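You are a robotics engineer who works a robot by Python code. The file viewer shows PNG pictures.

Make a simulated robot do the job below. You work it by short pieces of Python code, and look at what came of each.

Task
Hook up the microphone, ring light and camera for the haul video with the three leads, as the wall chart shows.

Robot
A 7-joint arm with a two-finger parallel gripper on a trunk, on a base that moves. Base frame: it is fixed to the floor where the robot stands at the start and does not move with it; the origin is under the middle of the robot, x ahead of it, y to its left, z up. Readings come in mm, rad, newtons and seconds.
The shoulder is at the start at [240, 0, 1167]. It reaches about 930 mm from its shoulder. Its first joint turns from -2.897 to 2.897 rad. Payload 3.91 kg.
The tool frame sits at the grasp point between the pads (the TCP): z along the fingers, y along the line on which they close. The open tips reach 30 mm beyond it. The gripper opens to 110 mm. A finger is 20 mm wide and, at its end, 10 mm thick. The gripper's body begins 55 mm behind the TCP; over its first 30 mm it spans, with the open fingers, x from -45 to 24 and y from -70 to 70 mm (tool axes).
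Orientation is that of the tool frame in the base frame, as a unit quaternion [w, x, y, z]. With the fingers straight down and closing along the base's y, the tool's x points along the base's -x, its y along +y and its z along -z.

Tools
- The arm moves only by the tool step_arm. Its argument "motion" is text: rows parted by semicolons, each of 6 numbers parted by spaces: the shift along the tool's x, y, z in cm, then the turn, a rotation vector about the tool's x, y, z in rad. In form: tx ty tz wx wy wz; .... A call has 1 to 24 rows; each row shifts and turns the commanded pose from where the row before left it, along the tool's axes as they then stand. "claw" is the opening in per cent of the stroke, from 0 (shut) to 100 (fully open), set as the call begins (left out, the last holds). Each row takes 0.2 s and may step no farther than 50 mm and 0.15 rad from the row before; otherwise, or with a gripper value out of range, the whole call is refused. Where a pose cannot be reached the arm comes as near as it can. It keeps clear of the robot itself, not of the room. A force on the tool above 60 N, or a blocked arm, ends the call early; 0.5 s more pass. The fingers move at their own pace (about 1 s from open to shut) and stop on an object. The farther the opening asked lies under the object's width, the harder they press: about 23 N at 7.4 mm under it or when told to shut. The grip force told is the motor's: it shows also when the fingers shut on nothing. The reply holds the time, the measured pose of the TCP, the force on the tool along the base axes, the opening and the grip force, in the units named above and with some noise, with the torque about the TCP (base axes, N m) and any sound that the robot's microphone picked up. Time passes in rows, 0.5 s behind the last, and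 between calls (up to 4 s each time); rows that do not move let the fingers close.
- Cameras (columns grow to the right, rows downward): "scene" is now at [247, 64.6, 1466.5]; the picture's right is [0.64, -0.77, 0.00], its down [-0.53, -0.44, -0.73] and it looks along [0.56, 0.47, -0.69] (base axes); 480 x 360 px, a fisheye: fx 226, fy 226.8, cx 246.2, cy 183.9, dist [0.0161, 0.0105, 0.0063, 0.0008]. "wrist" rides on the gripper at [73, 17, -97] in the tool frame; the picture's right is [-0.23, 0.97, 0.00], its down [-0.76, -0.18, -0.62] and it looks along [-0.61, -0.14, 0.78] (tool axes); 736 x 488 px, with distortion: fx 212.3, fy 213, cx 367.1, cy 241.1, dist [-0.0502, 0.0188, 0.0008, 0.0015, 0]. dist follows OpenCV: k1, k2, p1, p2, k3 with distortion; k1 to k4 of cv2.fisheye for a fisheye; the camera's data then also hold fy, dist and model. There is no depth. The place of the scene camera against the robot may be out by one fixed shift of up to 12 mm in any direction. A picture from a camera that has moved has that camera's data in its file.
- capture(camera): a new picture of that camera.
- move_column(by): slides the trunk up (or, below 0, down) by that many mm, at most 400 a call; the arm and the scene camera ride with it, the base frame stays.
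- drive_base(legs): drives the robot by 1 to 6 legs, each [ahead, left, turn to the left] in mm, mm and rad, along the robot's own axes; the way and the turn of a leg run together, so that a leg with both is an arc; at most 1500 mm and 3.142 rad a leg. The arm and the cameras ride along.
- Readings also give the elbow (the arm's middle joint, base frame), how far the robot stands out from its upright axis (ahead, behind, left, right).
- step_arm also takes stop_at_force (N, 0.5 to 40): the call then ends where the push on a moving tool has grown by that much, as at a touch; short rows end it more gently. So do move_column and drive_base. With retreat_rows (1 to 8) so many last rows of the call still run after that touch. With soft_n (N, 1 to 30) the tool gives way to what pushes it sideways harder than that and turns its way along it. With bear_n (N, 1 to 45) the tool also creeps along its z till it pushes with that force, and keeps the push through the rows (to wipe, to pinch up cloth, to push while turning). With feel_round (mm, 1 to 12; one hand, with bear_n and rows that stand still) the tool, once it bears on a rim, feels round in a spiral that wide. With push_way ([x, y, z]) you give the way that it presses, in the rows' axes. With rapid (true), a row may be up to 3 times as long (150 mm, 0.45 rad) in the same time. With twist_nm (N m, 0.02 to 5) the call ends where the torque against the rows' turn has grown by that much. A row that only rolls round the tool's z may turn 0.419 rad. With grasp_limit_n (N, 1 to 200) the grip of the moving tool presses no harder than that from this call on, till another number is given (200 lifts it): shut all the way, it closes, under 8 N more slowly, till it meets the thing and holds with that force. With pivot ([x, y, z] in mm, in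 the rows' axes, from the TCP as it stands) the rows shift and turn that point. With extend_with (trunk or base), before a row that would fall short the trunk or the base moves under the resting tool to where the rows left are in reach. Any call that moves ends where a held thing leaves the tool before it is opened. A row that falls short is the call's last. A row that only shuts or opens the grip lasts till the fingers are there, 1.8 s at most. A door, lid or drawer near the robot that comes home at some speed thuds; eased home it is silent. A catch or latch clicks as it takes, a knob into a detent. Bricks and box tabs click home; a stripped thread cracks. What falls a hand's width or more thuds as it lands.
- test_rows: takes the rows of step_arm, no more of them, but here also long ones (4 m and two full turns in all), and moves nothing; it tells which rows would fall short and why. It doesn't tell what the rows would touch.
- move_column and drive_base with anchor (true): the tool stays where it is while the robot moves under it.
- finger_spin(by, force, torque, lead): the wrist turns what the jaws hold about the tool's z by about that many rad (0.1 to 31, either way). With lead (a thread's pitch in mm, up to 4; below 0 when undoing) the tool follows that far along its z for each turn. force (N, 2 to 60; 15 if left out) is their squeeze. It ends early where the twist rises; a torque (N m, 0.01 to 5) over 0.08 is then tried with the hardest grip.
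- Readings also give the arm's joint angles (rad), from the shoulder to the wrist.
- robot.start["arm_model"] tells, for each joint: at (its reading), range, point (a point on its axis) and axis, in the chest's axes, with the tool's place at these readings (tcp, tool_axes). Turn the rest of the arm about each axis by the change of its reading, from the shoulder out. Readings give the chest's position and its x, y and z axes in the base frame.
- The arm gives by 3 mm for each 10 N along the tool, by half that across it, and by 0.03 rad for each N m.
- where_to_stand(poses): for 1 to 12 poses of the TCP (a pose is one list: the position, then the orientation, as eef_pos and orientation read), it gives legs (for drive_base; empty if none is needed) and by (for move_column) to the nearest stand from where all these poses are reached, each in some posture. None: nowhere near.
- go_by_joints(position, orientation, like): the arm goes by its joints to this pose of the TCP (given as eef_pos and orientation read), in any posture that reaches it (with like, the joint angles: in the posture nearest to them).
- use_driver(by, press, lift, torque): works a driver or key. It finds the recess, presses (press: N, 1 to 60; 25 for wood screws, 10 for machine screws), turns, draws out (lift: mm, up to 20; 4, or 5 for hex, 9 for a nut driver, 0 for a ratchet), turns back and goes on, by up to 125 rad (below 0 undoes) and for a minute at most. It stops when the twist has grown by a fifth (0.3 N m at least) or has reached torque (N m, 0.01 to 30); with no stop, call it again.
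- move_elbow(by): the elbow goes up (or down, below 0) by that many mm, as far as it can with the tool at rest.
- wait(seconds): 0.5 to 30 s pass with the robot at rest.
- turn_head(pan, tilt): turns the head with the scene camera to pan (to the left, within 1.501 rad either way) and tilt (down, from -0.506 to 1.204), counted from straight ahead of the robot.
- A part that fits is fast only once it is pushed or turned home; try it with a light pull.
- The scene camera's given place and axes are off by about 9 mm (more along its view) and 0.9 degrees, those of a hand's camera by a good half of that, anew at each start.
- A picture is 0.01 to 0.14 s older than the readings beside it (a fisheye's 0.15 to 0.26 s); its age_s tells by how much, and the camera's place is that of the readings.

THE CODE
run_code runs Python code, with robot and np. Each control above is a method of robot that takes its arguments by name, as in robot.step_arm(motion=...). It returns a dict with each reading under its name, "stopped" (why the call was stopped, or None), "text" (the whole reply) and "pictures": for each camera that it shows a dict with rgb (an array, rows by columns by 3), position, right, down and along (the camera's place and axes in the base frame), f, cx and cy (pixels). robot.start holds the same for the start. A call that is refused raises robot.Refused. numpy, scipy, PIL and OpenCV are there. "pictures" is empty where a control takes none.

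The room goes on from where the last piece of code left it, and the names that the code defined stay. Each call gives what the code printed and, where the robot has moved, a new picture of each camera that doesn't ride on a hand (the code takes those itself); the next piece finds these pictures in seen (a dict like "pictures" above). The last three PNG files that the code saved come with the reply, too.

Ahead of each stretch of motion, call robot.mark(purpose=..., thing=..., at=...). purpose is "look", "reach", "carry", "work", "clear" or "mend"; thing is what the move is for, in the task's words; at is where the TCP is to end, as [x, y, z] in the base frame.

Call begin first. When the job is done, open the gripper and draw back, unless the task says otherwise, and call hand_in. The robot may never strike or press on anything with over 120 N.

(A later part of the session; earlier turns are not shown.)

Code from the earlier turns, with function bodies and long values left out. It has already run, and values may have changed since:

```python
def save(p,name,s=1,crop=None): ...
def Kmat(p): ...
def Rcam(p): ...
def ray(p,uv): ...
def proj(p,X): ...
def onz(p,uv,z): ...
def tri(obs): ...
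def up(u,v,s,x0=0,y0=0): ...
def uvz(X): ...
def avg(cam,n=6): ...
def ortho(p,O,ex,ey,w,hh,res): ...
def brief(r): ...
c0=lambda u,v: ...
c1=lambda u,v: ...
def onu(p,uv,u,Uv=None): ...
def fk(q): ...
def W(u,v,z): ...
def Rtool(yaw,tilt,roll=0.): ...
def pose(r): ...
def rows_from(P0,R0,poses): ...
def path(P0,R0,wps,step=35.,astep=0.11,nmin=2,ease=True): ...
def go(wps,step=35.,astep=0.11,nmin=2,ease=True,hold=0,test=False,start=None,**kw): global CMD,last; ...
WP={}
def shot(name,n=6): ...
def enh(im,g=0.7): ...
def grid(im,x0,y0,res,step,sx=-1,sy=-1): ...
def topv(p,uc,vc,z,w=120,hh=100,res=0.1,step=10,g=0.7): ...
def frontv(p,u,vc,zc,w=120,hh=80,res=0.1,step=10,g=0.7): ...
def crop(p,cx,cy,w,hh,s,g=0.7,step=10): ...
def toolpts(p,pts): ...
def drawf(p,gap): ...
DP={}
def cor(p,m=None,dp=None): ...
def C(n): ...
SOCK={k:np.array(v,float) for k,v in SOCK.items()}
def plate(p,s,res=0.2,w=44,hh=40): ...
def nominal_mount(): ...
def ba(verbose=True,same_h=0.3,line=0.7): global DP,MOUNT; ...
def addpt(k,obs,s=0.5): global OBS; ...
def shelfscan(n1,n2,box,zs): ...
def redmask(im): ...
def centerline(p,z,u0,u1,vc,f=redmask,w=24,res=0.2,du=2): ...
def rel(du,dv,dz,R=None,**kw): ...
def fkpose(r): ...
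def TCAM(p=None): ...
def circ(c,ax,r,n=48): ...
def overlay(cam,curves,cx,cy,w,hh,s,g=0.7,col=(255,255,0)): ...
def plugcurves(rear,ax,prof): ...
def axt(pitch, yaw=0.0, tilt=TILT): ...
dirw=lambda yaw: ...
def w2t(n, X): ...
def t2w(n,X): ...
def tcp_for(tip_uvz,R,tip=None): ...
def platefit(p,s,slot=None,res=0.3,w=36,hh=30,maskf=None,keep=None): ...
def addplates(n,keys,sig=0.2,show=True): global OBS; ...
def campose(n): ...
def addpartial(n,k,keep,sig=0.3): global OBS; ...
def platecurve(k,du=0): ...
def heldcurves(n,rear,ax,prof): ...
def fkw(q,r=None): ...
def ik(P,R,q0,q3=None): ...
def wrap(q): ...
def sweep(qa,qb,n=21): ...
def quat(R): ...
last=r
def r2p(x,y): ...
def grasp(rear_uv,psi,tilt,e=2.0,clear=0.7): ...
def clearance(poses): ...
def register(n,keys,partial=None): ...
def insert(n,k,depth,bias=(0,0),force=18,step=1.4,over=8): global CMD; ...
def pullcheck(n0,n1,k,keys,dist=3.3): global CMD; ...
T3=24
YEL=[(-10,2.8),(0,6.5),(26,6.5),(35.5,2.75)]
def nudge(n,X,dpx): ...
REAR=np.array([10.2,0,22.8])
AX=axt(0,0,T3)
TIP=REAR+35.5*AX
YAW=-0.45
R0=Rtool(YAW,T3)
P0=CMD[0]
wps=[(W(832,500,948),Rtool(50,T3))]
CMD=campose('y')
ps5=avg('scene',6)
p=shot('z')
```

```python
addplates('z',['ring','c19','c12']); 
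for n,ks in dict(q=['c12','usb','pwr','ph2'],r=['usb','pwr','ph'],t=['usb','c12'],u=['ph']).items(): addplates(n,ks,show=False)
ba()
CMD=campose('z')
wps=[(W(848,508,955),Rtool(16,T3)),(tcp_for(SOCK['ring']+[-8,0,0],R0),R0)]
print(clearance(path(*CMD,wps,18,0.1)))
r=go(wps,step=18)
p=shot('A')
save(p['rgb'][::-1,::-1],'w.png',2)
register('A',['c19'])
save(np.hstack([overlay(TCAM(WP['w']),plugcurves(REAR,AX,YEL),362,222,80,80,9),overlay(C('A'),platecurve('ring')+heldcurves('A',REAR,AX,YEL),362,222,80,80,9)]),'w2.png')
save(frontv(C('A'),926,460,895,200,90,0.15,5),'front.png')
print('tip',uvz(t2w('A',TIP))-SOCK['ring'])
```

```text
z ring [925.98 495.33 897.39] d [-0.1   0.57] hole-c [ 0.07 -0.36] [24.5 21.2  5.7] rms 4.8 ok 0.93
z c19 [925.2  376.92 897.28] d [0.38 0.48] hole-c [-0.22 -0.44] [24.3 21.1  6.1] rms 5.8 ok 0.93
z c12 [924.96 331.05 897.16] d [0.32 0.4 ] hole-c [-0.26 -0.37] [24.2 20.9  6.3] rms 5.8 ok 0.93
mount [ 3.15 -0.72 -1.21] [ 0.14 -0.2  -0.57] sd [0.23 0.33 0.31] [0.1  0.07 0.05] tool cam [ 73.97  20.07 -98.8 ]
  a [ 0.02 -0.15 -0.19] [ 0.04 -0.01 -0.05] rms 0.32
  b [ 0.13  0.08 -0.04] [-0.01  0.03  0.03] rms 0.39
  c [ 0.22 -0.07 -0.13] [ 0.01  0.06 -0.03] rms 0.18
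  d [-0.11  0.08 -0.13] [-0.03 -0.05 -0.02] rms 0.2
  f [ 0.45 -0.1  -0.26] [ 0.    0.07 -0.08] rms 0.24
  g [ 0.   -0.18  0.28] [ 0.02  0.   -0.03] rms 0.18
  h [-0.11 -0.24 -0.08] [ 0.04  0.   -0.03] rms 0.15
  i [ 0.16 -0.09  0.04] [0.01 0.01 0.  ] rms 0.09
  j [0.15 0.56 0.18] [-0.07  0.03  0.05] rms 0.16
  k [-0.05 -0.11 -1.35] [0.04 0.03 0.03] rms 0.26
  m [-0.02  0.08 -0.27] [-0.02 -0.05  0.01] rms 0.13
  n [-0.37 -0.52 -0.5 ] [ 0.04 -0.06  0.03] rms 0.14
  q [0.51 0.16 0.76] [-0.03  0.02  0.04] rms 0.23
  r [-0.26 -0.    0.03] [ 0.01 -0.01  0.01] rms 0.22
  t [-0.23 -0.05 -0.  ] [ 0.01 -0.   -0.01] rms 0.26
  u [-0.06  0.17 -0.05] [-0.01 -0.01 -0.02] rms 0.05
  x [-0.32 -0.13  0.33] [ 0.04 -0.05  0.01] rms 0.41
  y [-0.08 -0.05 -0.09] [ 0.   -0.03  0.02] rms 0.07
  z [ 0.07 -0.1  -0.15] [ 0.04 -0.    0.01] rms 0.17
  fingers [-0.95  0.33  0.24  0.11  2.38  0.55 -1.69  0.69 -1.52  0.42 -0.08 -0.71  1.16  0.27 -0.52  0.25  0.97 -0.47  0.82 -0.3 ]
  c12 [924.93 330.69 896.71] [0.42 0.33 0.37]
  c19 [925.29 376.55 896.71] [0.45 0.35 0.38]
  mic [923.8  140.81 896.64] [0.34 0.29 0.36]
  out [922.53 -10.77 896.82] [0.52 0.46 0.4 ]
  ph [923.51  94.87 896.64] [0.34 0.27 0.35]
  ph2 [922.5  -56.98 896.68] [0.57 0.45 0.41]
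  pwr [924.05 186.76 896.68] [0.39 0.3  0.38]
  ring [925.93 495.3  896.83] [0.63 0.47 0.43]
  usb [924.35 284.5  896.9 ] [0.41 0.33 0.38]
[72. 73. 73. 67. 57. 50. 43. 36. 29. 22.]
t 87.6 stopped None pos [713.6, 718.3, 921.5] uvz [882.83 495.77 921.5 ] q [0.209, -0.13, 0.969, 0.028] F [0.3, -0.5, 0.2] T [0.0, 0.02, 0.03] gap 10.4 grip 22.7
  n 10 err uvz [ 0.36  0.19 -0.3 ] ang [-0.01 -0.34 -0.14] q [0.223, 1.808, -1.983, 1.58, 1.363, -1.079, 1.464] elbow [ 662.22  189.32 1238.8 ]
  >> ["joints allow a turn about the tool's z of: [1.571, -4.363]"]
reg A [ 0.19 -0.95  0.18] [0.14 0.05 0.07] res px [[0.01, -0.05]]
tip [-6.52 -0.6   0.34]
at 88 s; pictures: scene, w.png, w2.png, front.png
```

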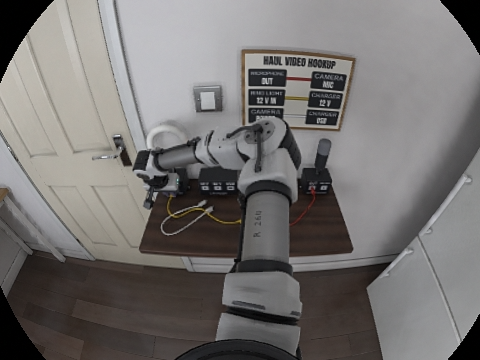

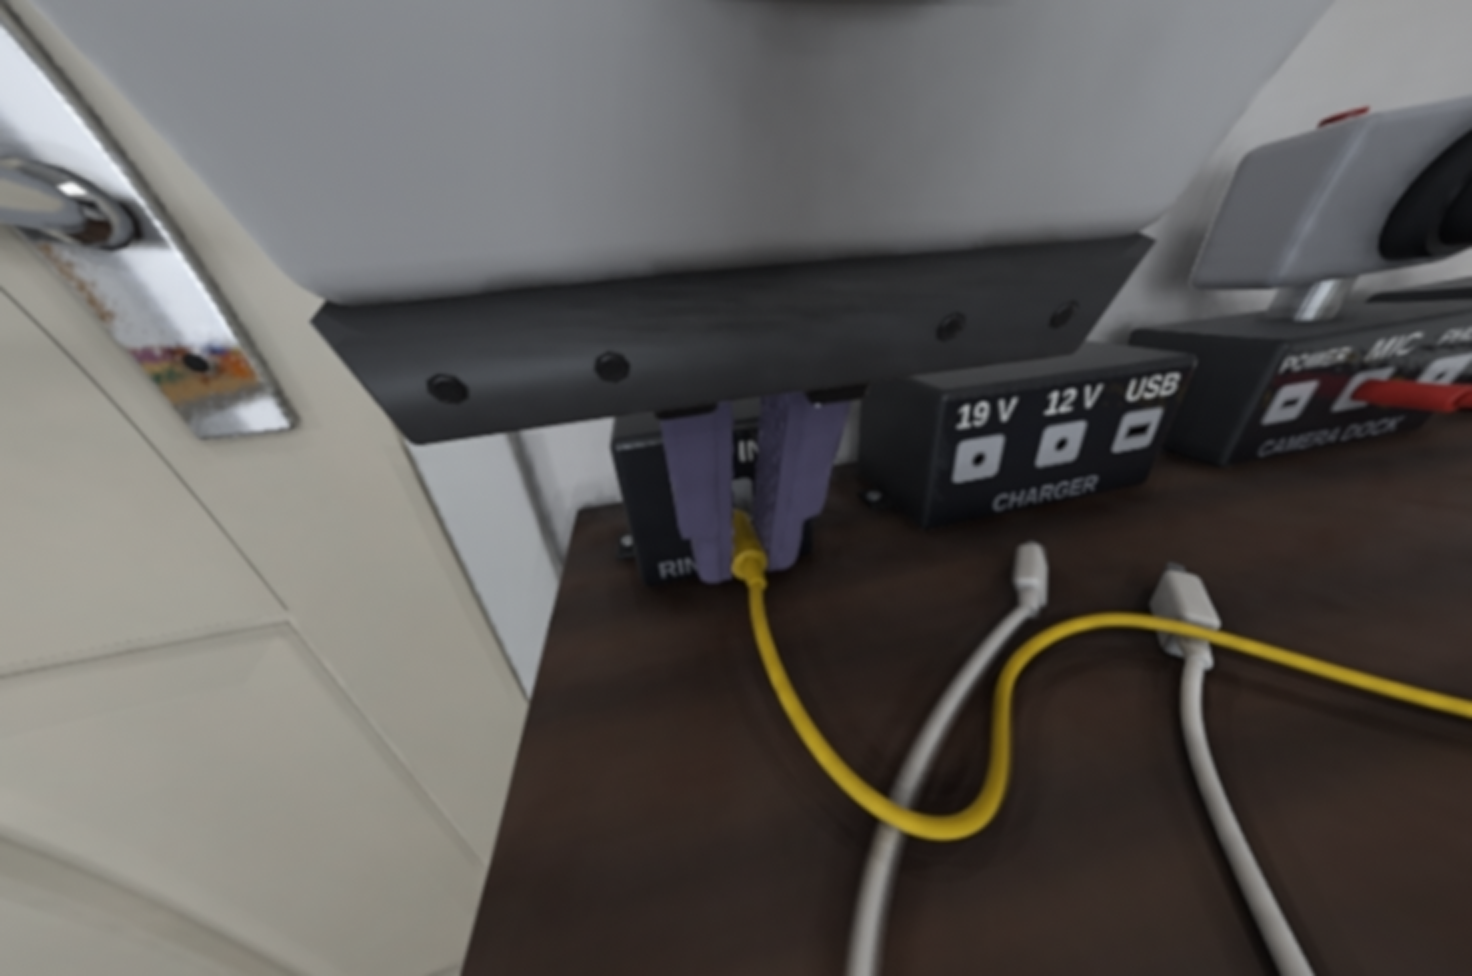

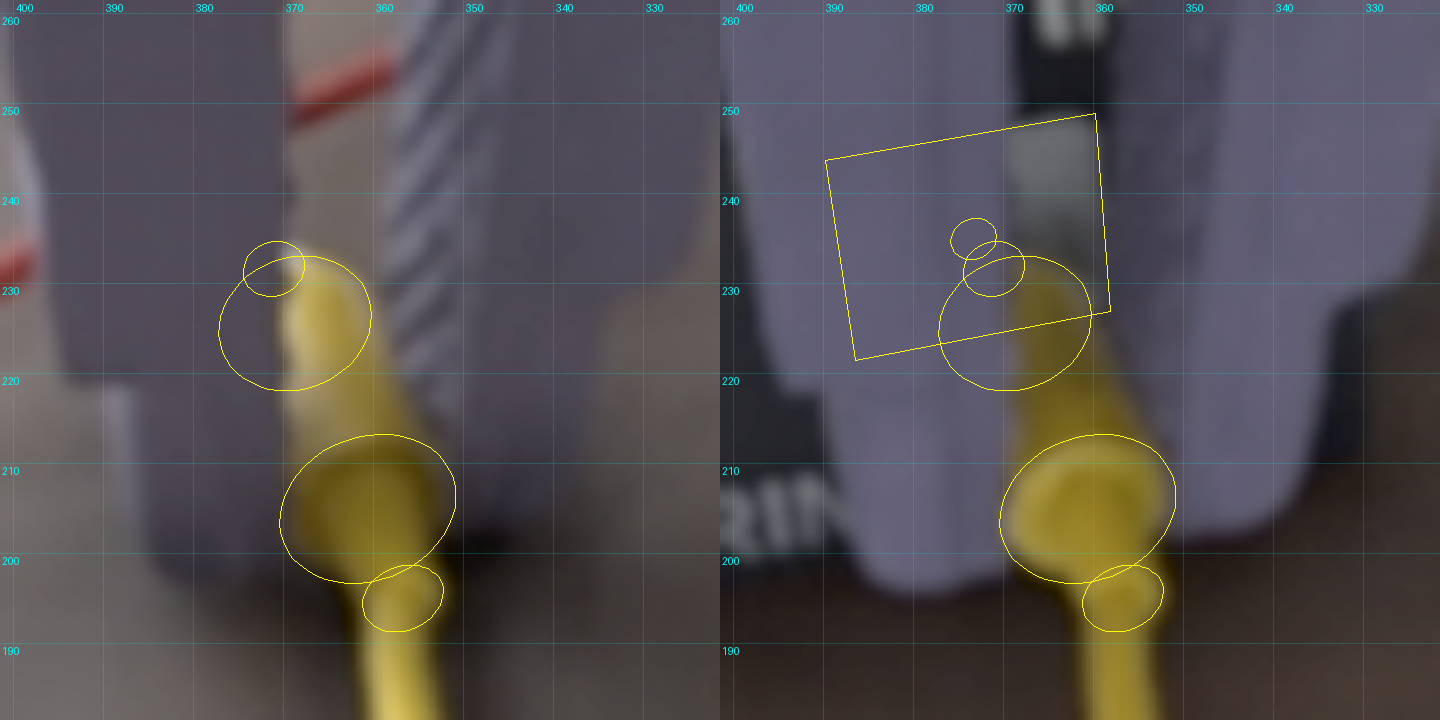

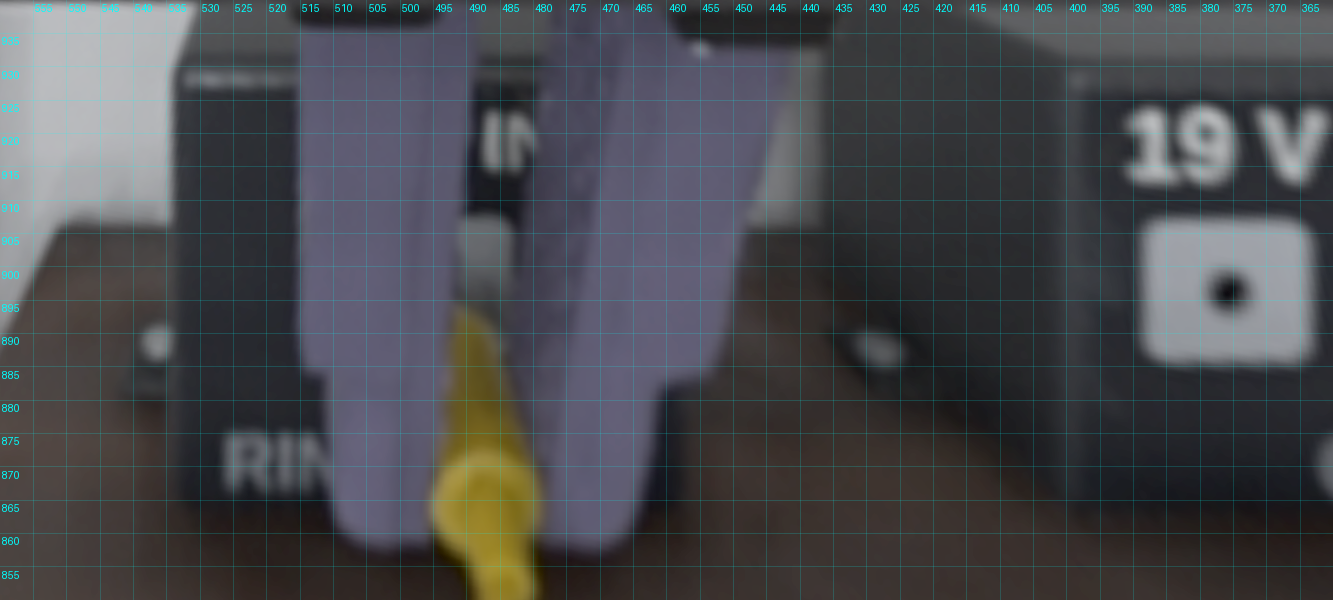

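```python
register('A',['c19','c12','usb'])
robot.mark(purpose='work',thing='yellow plug into ring light 12 V IN',at=list(map(float,tcp_for(SOCK['ring']+[9.5,0,0],R0))))
r=insert('A','ring',9.5,bias=(0,0.0),over=9)
p=shot('B'); register('B',['c19','c12','usb']); print('tip',uvz(t2w('B',TIP))-SOCK['ring'])
save(np.hstack([overlay(C(n),platecurve('ring')+heldcurves(n,REAR,AX,YEL),362,222,80,80,9) for n in 'AB']),'w2.png')
```

```text
reg A [ 0.93 -1.15 -0.26] [ 0.11 -0.08  0.03] res px [[0.08, -0.08], [0.18, -0.04], [-0.24, 0.08]]
tip [-6.85 -0.16  0.47] axis deg [-0.64  0.24]
t 92.4 stopped stopped in row 19: the force on the tool changed by as much as was asked; the commanded pose now lies on the row's line, as far along as the tool got pos [731.0, 724.2, 921.6] uvz [901.18 496.69 921.6 ] q [0.201, -0.131, 0.97, 0.024] F [-3.3, -1.3, 1.3] T [-0.09, 0.04, 0.0] gap 10.4 grip 23.0
  n 19 err uvz [-7.69  1.14 -0.06] ang [-0.36  0.87  0.07] q [0.208, 1.78, -1.967, 1.497, 1.393, -1.094, 1.386] elbow [ 662.29  197.62 1229.5 ]
  >> ["joints allow a turn about the tool's z of: [3.142, -4.363]", 'heard: snap', "stopped in row 19: the force on the tool changed by as much as was asked; the commanded pose now lies on the row's line, as far along as the tool got"]
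reg B [-0.41 -0.25 -0.69] [ 0.01 -0.28 -0.02] res px [[-0.06, -0.03], [0.18, -0.05], [-0.14, 0.07]]
tip [10.23  0.36 -0.46]
at 92 s; pictures: scene, w2.png
```

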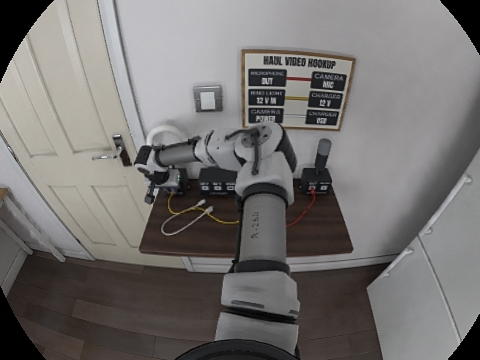

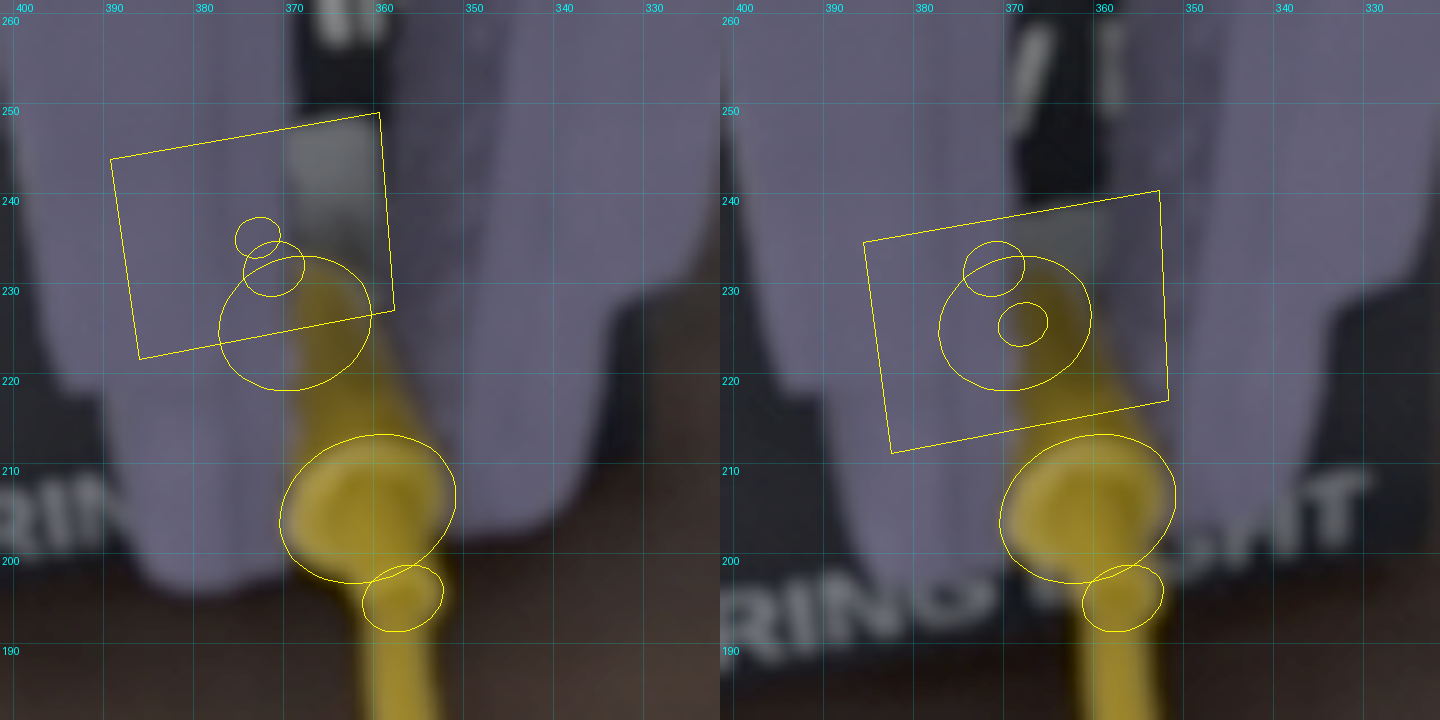

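```python
F,back=pullcheck('B','C','ring',['c19','c12','usb'],dist=3.5)
assert back<1.2 and F>1.0
robot.mark(purpose='clear',thing='yellow plug in ring light',at=list(map(float,CMD[0]+W(-18,0,30))))
Pc=CMD[0].copy()
r=rel(0,0,0,nmin=1,claw=27)
p=shot('D'); register('D',['c19','c12','usb']); print(uvz(campose('D')[0]-Pc))
save(p['rgb'][::-1,::-1],'w.png',2)
save(topv(avg('scene',6),820,340,867+2,500,340,0.5,50),'top2.png')
G=grasp((801,258),-85,T3)
for q3 in (-1.7,-2.0): print(ik(*G,np.array([.6,1.7,-1.9,1.8,1.3,-1.3,2.6]),q3))
```

```text
t 94.3 stopped None pos [730.7, 723.8, 921.2] uvz [900.78 496.38 921.2 ] q [0.207, -0.131, 0.969, 0.031] F [4.0, 2.0, -0.1] T [0.09, -0.11, 0.02] gap 10.4 grip 23.2
  n 9 err uvz [ 3.3   0.06 -0.54] ang [ 0.73 -0.82  0.33] q [0.216, 1.782, -1.967, 1.515, 1.372, -1.082, 1.407] elbow [ 663.29  190.16 1231.4 ]
  >> ['mean force: [4.4, 2.37, -0.59]', "joints allow a turn about the tool's z of: [3.142, -4.363]"]
reg C [ 0.13  0.42 -0.49] [-0.09 -0.18 -0.06] res px [[-0.01, 0.02], [0.19, -0.05], [-0.17, 0.05]]
pull F [ 4.88  1.08 -0.59] tip [10.23  0.36 -0.46] -> [ 9.98  0.38 -0.44]
t 96.3 stopped None pos [729.0, 722.4, 926.9] uvz [898.77 495.5  926.9 ] q [0.207, -0.131, 0.969, 0.031] F [1.2, 0.7, -0.2] T [-0.03, 0.0, -0.03] gap 29.2 grip 0.0
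  n 1 err uvz [-1.6  -0.52  5.67] ang [0.2  0.05 0.25] q [0.22, 1.787, -1.958, 1.52, 1.375, -1.089, 1.405] elbow [ 664.26  189.57 1232.3 ]
  >> ['mean force: [0.2, -0.09, -0.06]', "joints allow a turn about the tool's z of: [3.142, -4.363]"]
reg D [ 0.24 -0.07 -0.3 ] [-0.01 -0.12 -0.  ] res px [[-0.02, -0.0], [0.21, -0.04], [-0.17, 0.04]]
[-1.79  0.49  6.09]
(array([ 0.69,  1.44, -1.7 ,  1.8 ,  1.2 , -1.83,  2.58]), np.float64(6.242151465600281e-07))
(array([ 0.59,  1.79, -2.  ,  1.8 ,  1.5 , -1.48,  2.66]), np.float64(2.60050294588348e-07))
at 96 s; pictures: scene, w.png, top2.png
```

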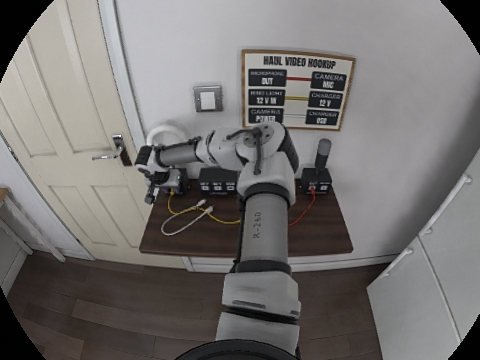

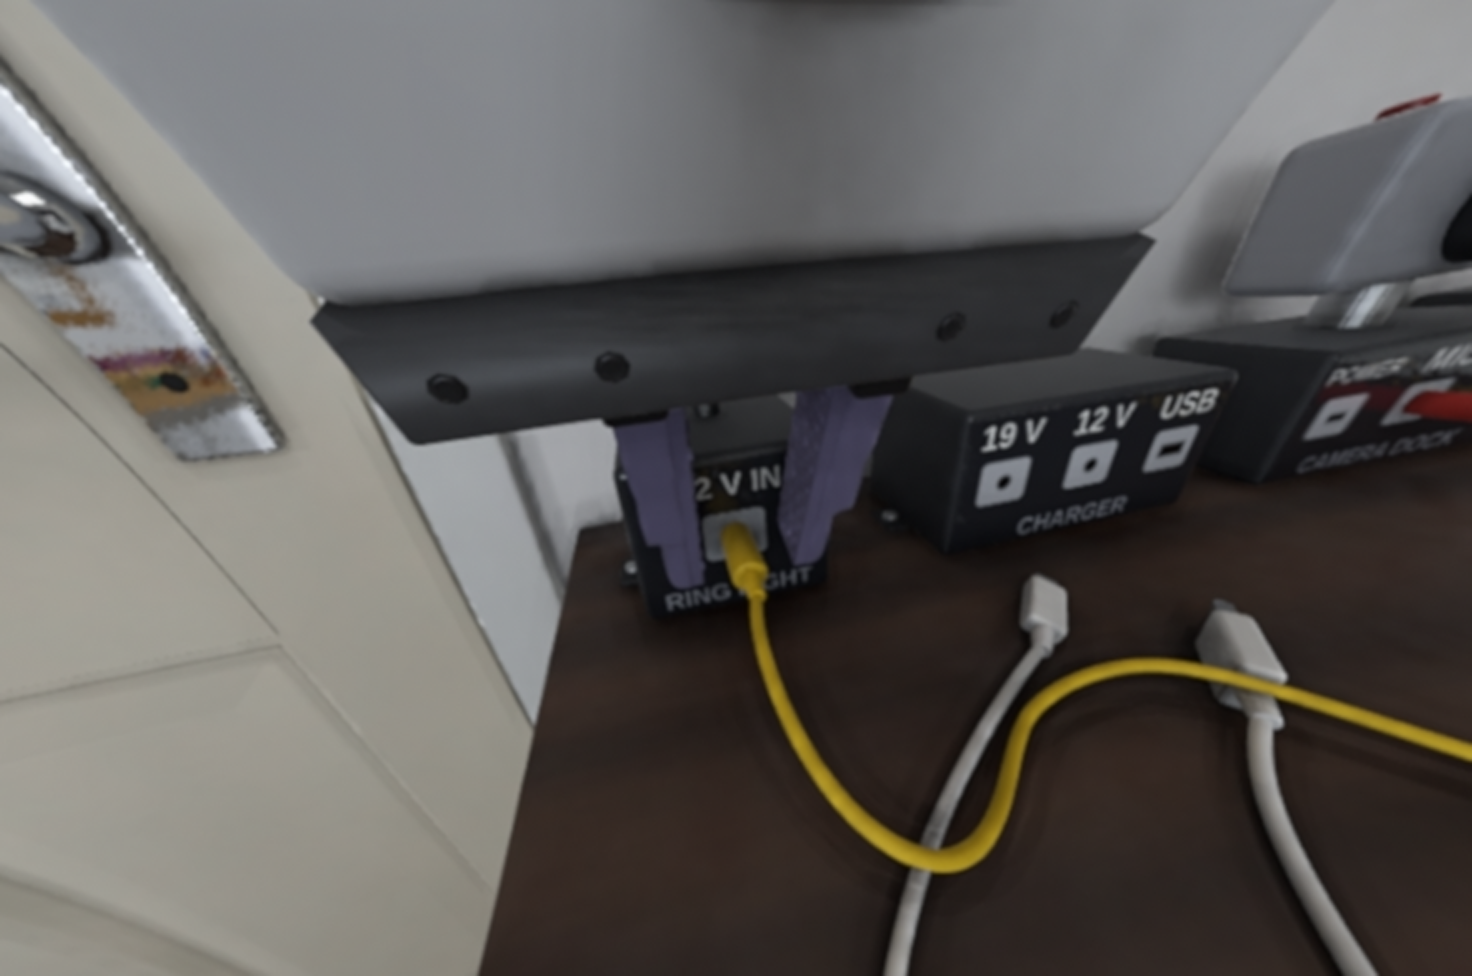

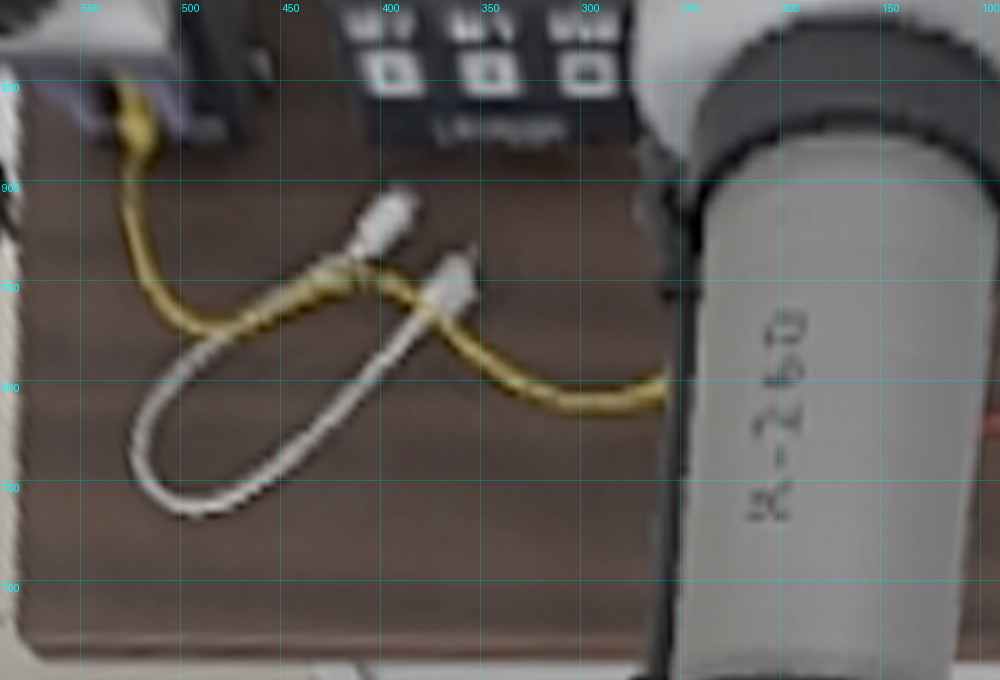

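```python
G=grasp((798,252),-80,T3)
CMD=campose('D'); P0=CMD[0]
wps=[(P0+W(-18,-3,26),Rtool(-2,T3)),(W(835,400,972),Rtool(-35,T3)),(G[0]+W(0,6,42),G[1])]
print(clearance(path(*CMD,wps,26,0.12)),go(wps,step=26,astep=0.12,test=True))
robot.mark(purpose='reach',thing='yellow lead, second plug',at=list(map(float,G[0])))
r=go(wps,step=26,astep=0.12)
p=shot('E')
save(p['rgb'][::-1,::-1],'w.png',2)
register('E',['usb','pwr'])
save(topv(C('E'),800,240,861.5+6.5,90,60,0.07,5),'top.png')
```

```text
[15. 23. 28. 34. 42. 51. 64. 63. 68. 72. 77. 82. 86. 91. 95. 94.] every row is in reach
t 100.4 stopped None pos [695.6, 465.9, 930.7] uvz [796.49 257.91 930.7 ] q [0.177, 0.52, 0.828, -0.112] F [0.2, 0.9, -0.7] T [-0.03, -0.03, 0.04] gap 29.2 grip 0.1
  n 16 err uvz [-1.32 -1.14 -4.07] ang [-0.19  0.05 -0.15] q [0.628, 1.871, -1.951, 1.862, 1.536, -1.487, 2.592] elbow [ 610.56   60.64 1264.7 ]
  >> ["joints allow a turn about the tool's z of: [0.349, -5.585]"]
reg E [-0.03 -0.14  0.04] [ 0.01  0.   -0.02] res px [[-0.01, -0.0], [0.01, -0.0]]
at 100 s; pictures: scene, w.png, top.png
```

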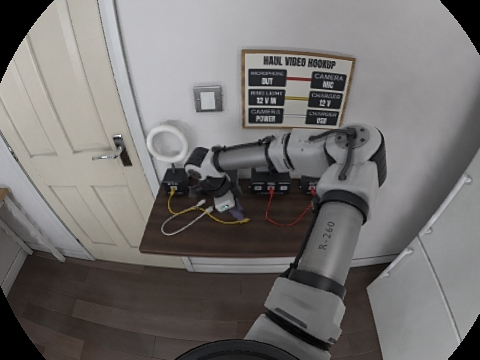

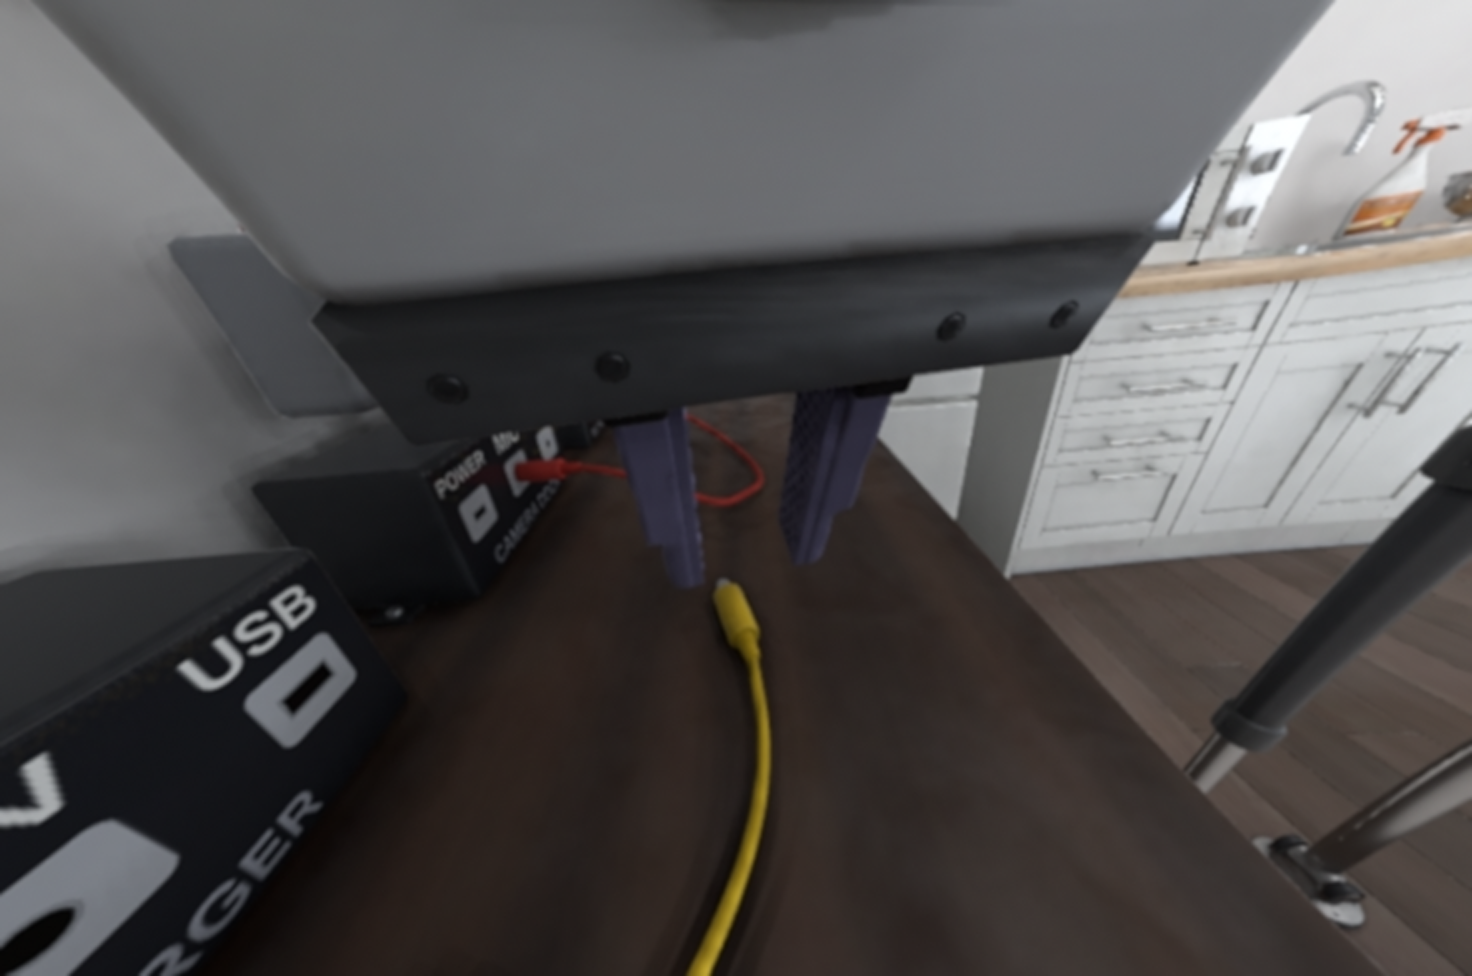

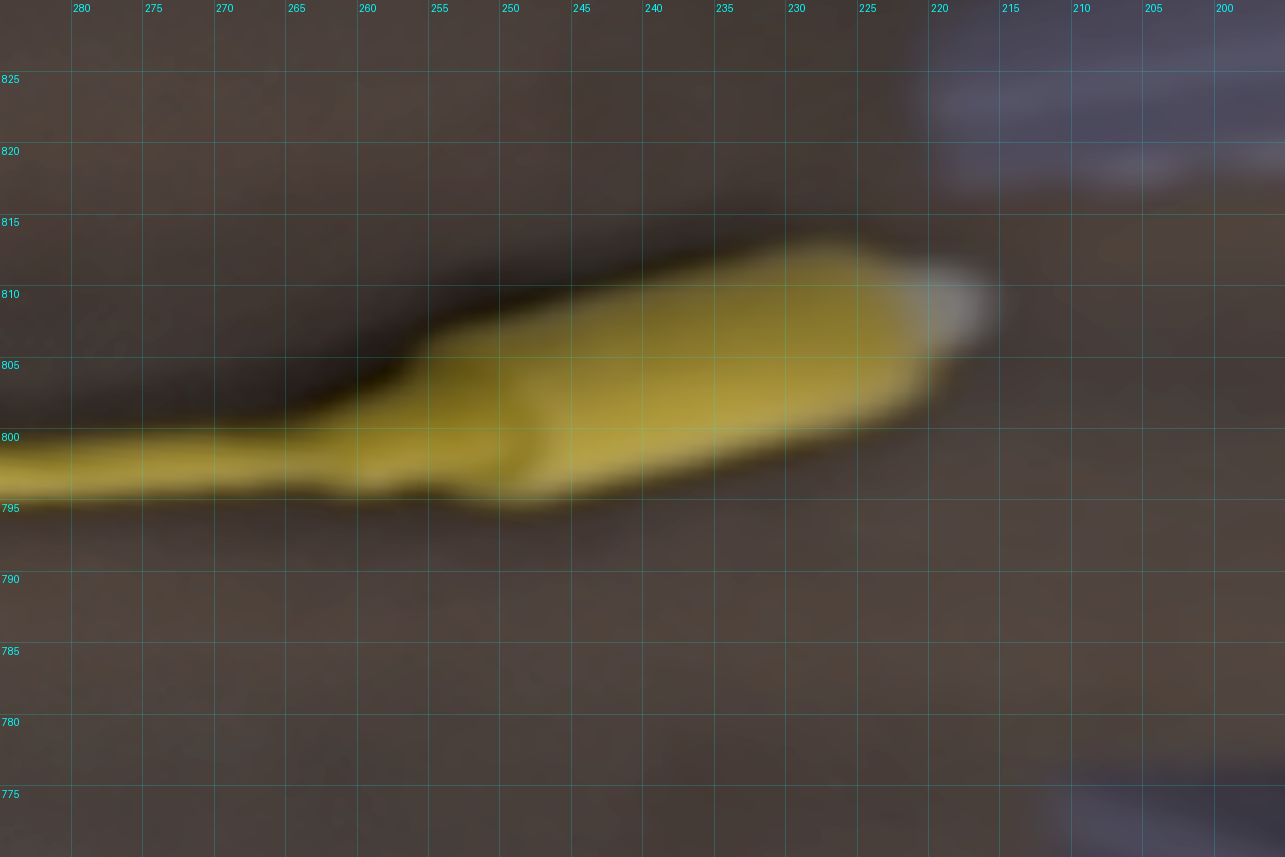

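```python
for n in 'epw': print(n,uvz(t2w(n,[10,0,30])))
rw2=W(800.8,252.1,867.8); psi=-77.5
save(overlay(C('E'),plugcurves(rw2,dirw(psi),YEL),362,185,90,70,12),'w1.png')
G=grasp(uvz(rw2)[:2],psi,T3,clear=1.3,e=2.3)
CMD=campose('E')
r=go([(G[0]+W(0,0,12),G[1]),(G[0]+W(0,0,5),G[1])],step=12)
p=shot('F'); register('F',['usb','pwr']); CMD=campose('F'); print(uvz(CMD[0]-G[0]))
r=go([G],step=2.0,stop_at_force=5)
p=shot('G'); register('G',['usb']); print(uvz(campose('G')[0]-G[0]),uvz(fkpose(last)[0]-G[0]))
r=rel(0,0,0,nmin=1,claw=0)
p=shot('H'); register('H',['usb']); print(uvz(campose('H')[0]-G[0]),uvz(fkpose(last)[0]-G[0]))
save(np.hstack([overlay(C(n),plugcurves(rw2,dirw(psi),YEL),362,205,60,70,12) for n in 'GH']),'w2.png')
print(w2t('G',rw2),w2t('H',rw2))
```

```text
e [860.92 277.62 860.92]
p [858.02 255.18 860.12]
w [818.36 103.59 860.72]
t 101.6 stopped None pos [701.2, 466.0, 898.0] uvz [801.91 256.48 898.  ] q [0.179, 0.502, 0.839, -0.108] F [-0.8, -1.0, -0.8] T [0.01, -0.01, 0.0] gap 29.2 grip 0.0
  n 4 err uvz [ 1.27  3.63 -0.37] ang [-0.15  0.05 -0.18] q [0.613, 1.826, -2.005, 1.845, 1.471, -1.44, 2.569] elbow [ 617.     63.91 1247.4 ]
  >> ["joints allow a turn about the tool's z of: [0.349, -5.585]"]
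reg F [-0.38 -0.9   0.12] [-1.01  0.16 -0.22] res px [[-0.1, -0.18], [0.17, 0.34]]
[0.15 0.99 5.72]
t 102.9 stopped None pos [700.0, 465.2, 892.4] uvz [800.53 256.04 892.4 ] q [0.173, 0.503, 0.841, -0.102] F [0.3, 0.3, 0.6] T [0.01, -0.02, 0.0] gap 29.2 grip 0.0
  n 4 err uvz [-0.1   3.19 -0.97] ang [ 0.85  0.04 -0.11] q [0.621, 1.813, -2.005, 1.845, 1.461, -1.424, 2.567] elbow [ 614.7    56.55 1241.5 ]
  >> ["joints allow a turn about the tool's z of: [0.349, -5.585]"]
reg G [-0.24  0.01  0.29] [-0.01 -0.05 -0.  ] res px [[-0.01, 0.0]]
[ 0.23  0.83 -1.  ] [ 0.15  3.57 -0.1 ]
t 103.8 stopped None pos [700.0, 464.8, 892.5] uvz [800.43 255.65 892.5 ] q [0.17, 0.504, 0.841, -0.098] F [0.0, -0.7, 0.0] T [-0.03, 0.0, 0.01] gap 10.5 grip 22.9
  n 1 err uvz [-0.21  2.8  -0.87] ang [ 1.42 -0.07 -0.16] q [0.628, 1.812, -2.002, 1.848, 1.463, -1.419, 2.564] elbow [ 616.75   54.62 1242.3 ]
  >> ['mean force: [-0.09, -0.19, -0.17]', "joints allow a turn about the tool's z of: [0.349, -5.585]"]
reg H [ 0.08  0.36 -0.01] [-0.03  0.01  0.04] res px [[0.0, 0.01]]
[-0.53  0.65 -0.59] [-0.48  2.93 -0.24]
[ 8.27 -0.45 23.19] [ 8.27  0.27 23.63]
at 104 s; pictures: scene, w1.png, w2.png
```

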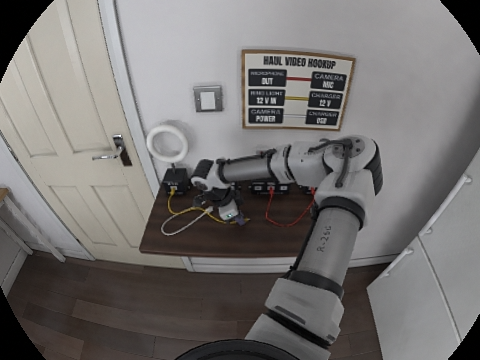

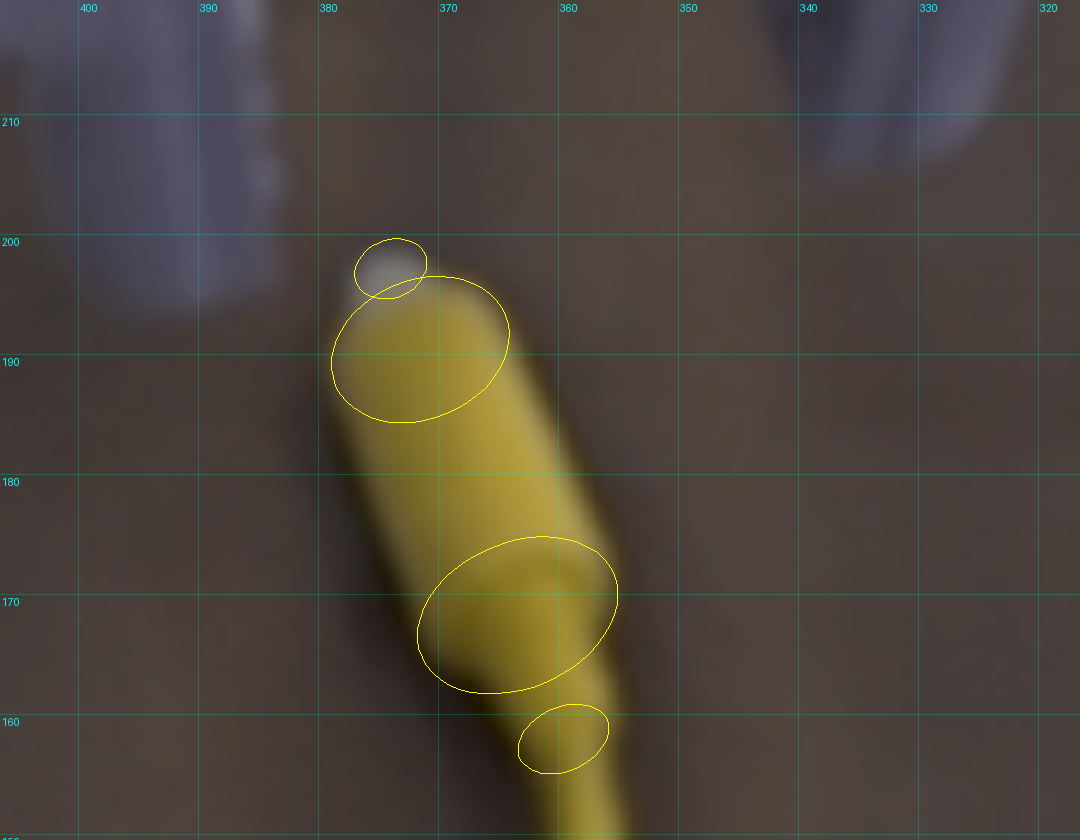

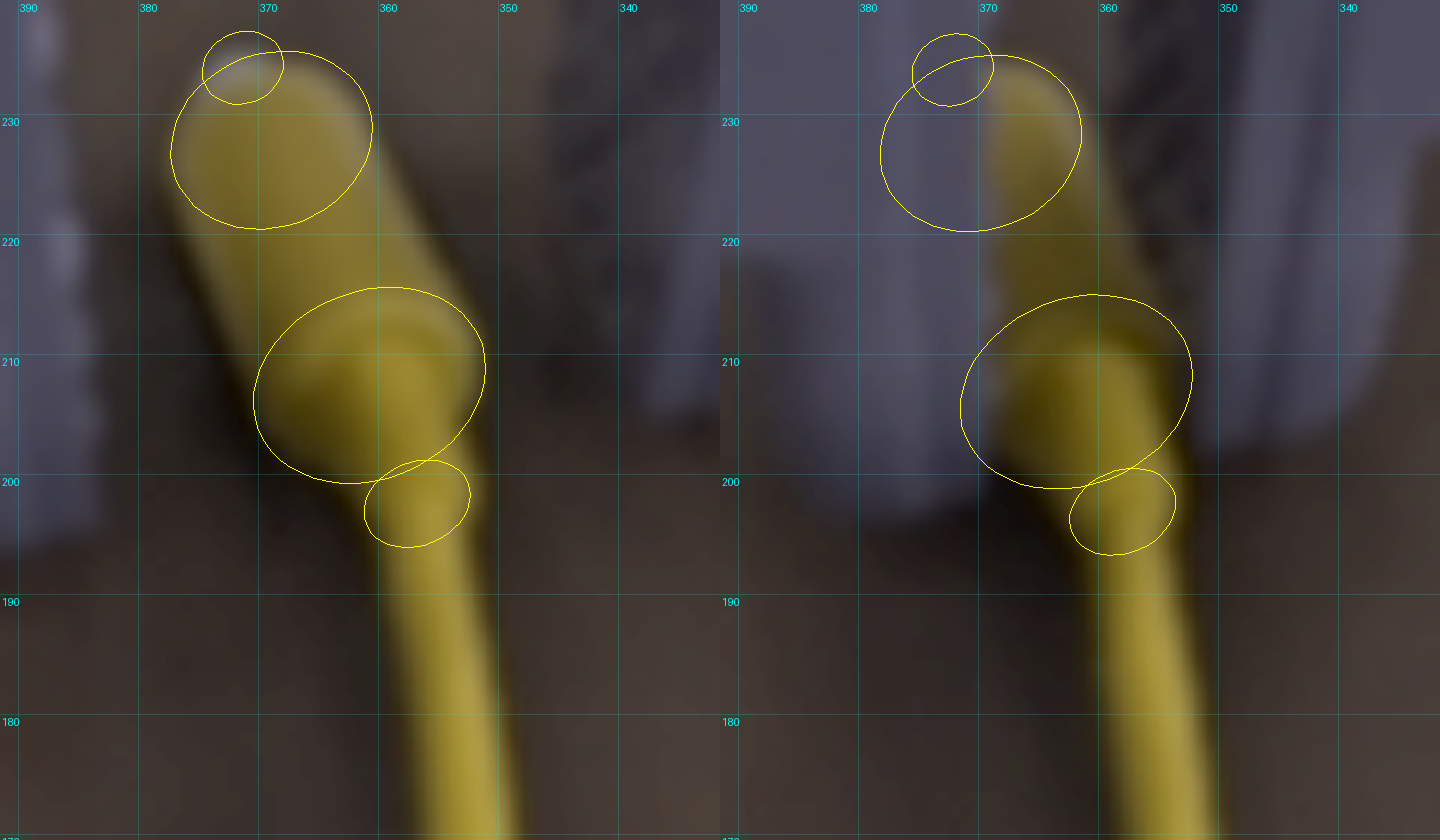

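```python
a=campose('H')[1].T@dirw(psi); TH=float(np.degrees(np.arctan2(a[2],-a[0]))); print('tilt at grasp',TH,a)
REAR=np.array([8.8,0,23.8]); AX=axt(0,0,TH); TIP=REAR+35.5*AX
R0=Rtool(YAW,TH)
CMD=campose('H'); P0=CMD[0]
wps=[(P0+W(-4,8,42),Rtool(-70,TH)),(W(795,305,990),Rtool(-25,TH)),(W(845,328,955),Rtool(-2,TH)),(tcp_for(SOCK['c12']+[-8,0,0],R0),R0)]
print(clearance(path(*CMD,wps,20,0.11)))
robot.mark(purpose='carry',thing='yellow lead to charger 12 V',at=list(map(float,tcp_for(SOCK['c12']+[9.5,0,0],R0))))
r=go(wps,step=20)
p=shot('I')
save(p['rgb'][::-1,::-1],'w.png',2)
register('I',['c19','pwr'],dict(usb=lambda x,y:x>4))
save(np.hstack([overlay(TCAM(WP['H']),plugcurves(REAR,AX,YEL),352,222,90,80,8),overlay(C('I'),platecurve('c12')+platecurve('usb')+heldcurves('I',REAR,AX,YEL),352,222,90,80,8)]),'w2.png')
print('tip',uvz(t2w('I',TIP))-SOCK['c12'])
```

```text
tilt at grasp 22.750448742306236 [-0.92  0.    0.39]
[ 82.  89.  97.  99.  98.  99. 100. 102. 104. 106. 108. 106.  97.  82.  68.  58.  48.  40.  32.  24.]
t 108.2 stopped None pos [754.8, 561.4, 920.0] uvz [879.55 333.58 920.  ] q [0.195, -0.134, 0.971, 0.025] F [-0.1, -0.3, -0.3] T [0.02, -0.02, 0.02] gap 10.5 grip 23.0
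  n 20 err uvz [-0.79  2.6  -2.06] ang [-0.21  0.07  0.25] q [0.66, 1.716, -1.845, 1.792, 1.264, -1.122, 1.246] elbow [ 611.31   42.44 1212.9 ]
  >> ["joints allow a turn about the tool's z of: [3.665, -4.189]"]
reg I [ 0.69 -0.51 -0.79] [ 0.07  0.08 -0.02] res px [[0.07, -0.05], [-0.01, -0.01], [-0.11, 0.1]]
tip [-7.97  2.47 -0.7 ]
at 109 s; pictures: scene, w.png, w2.png
```

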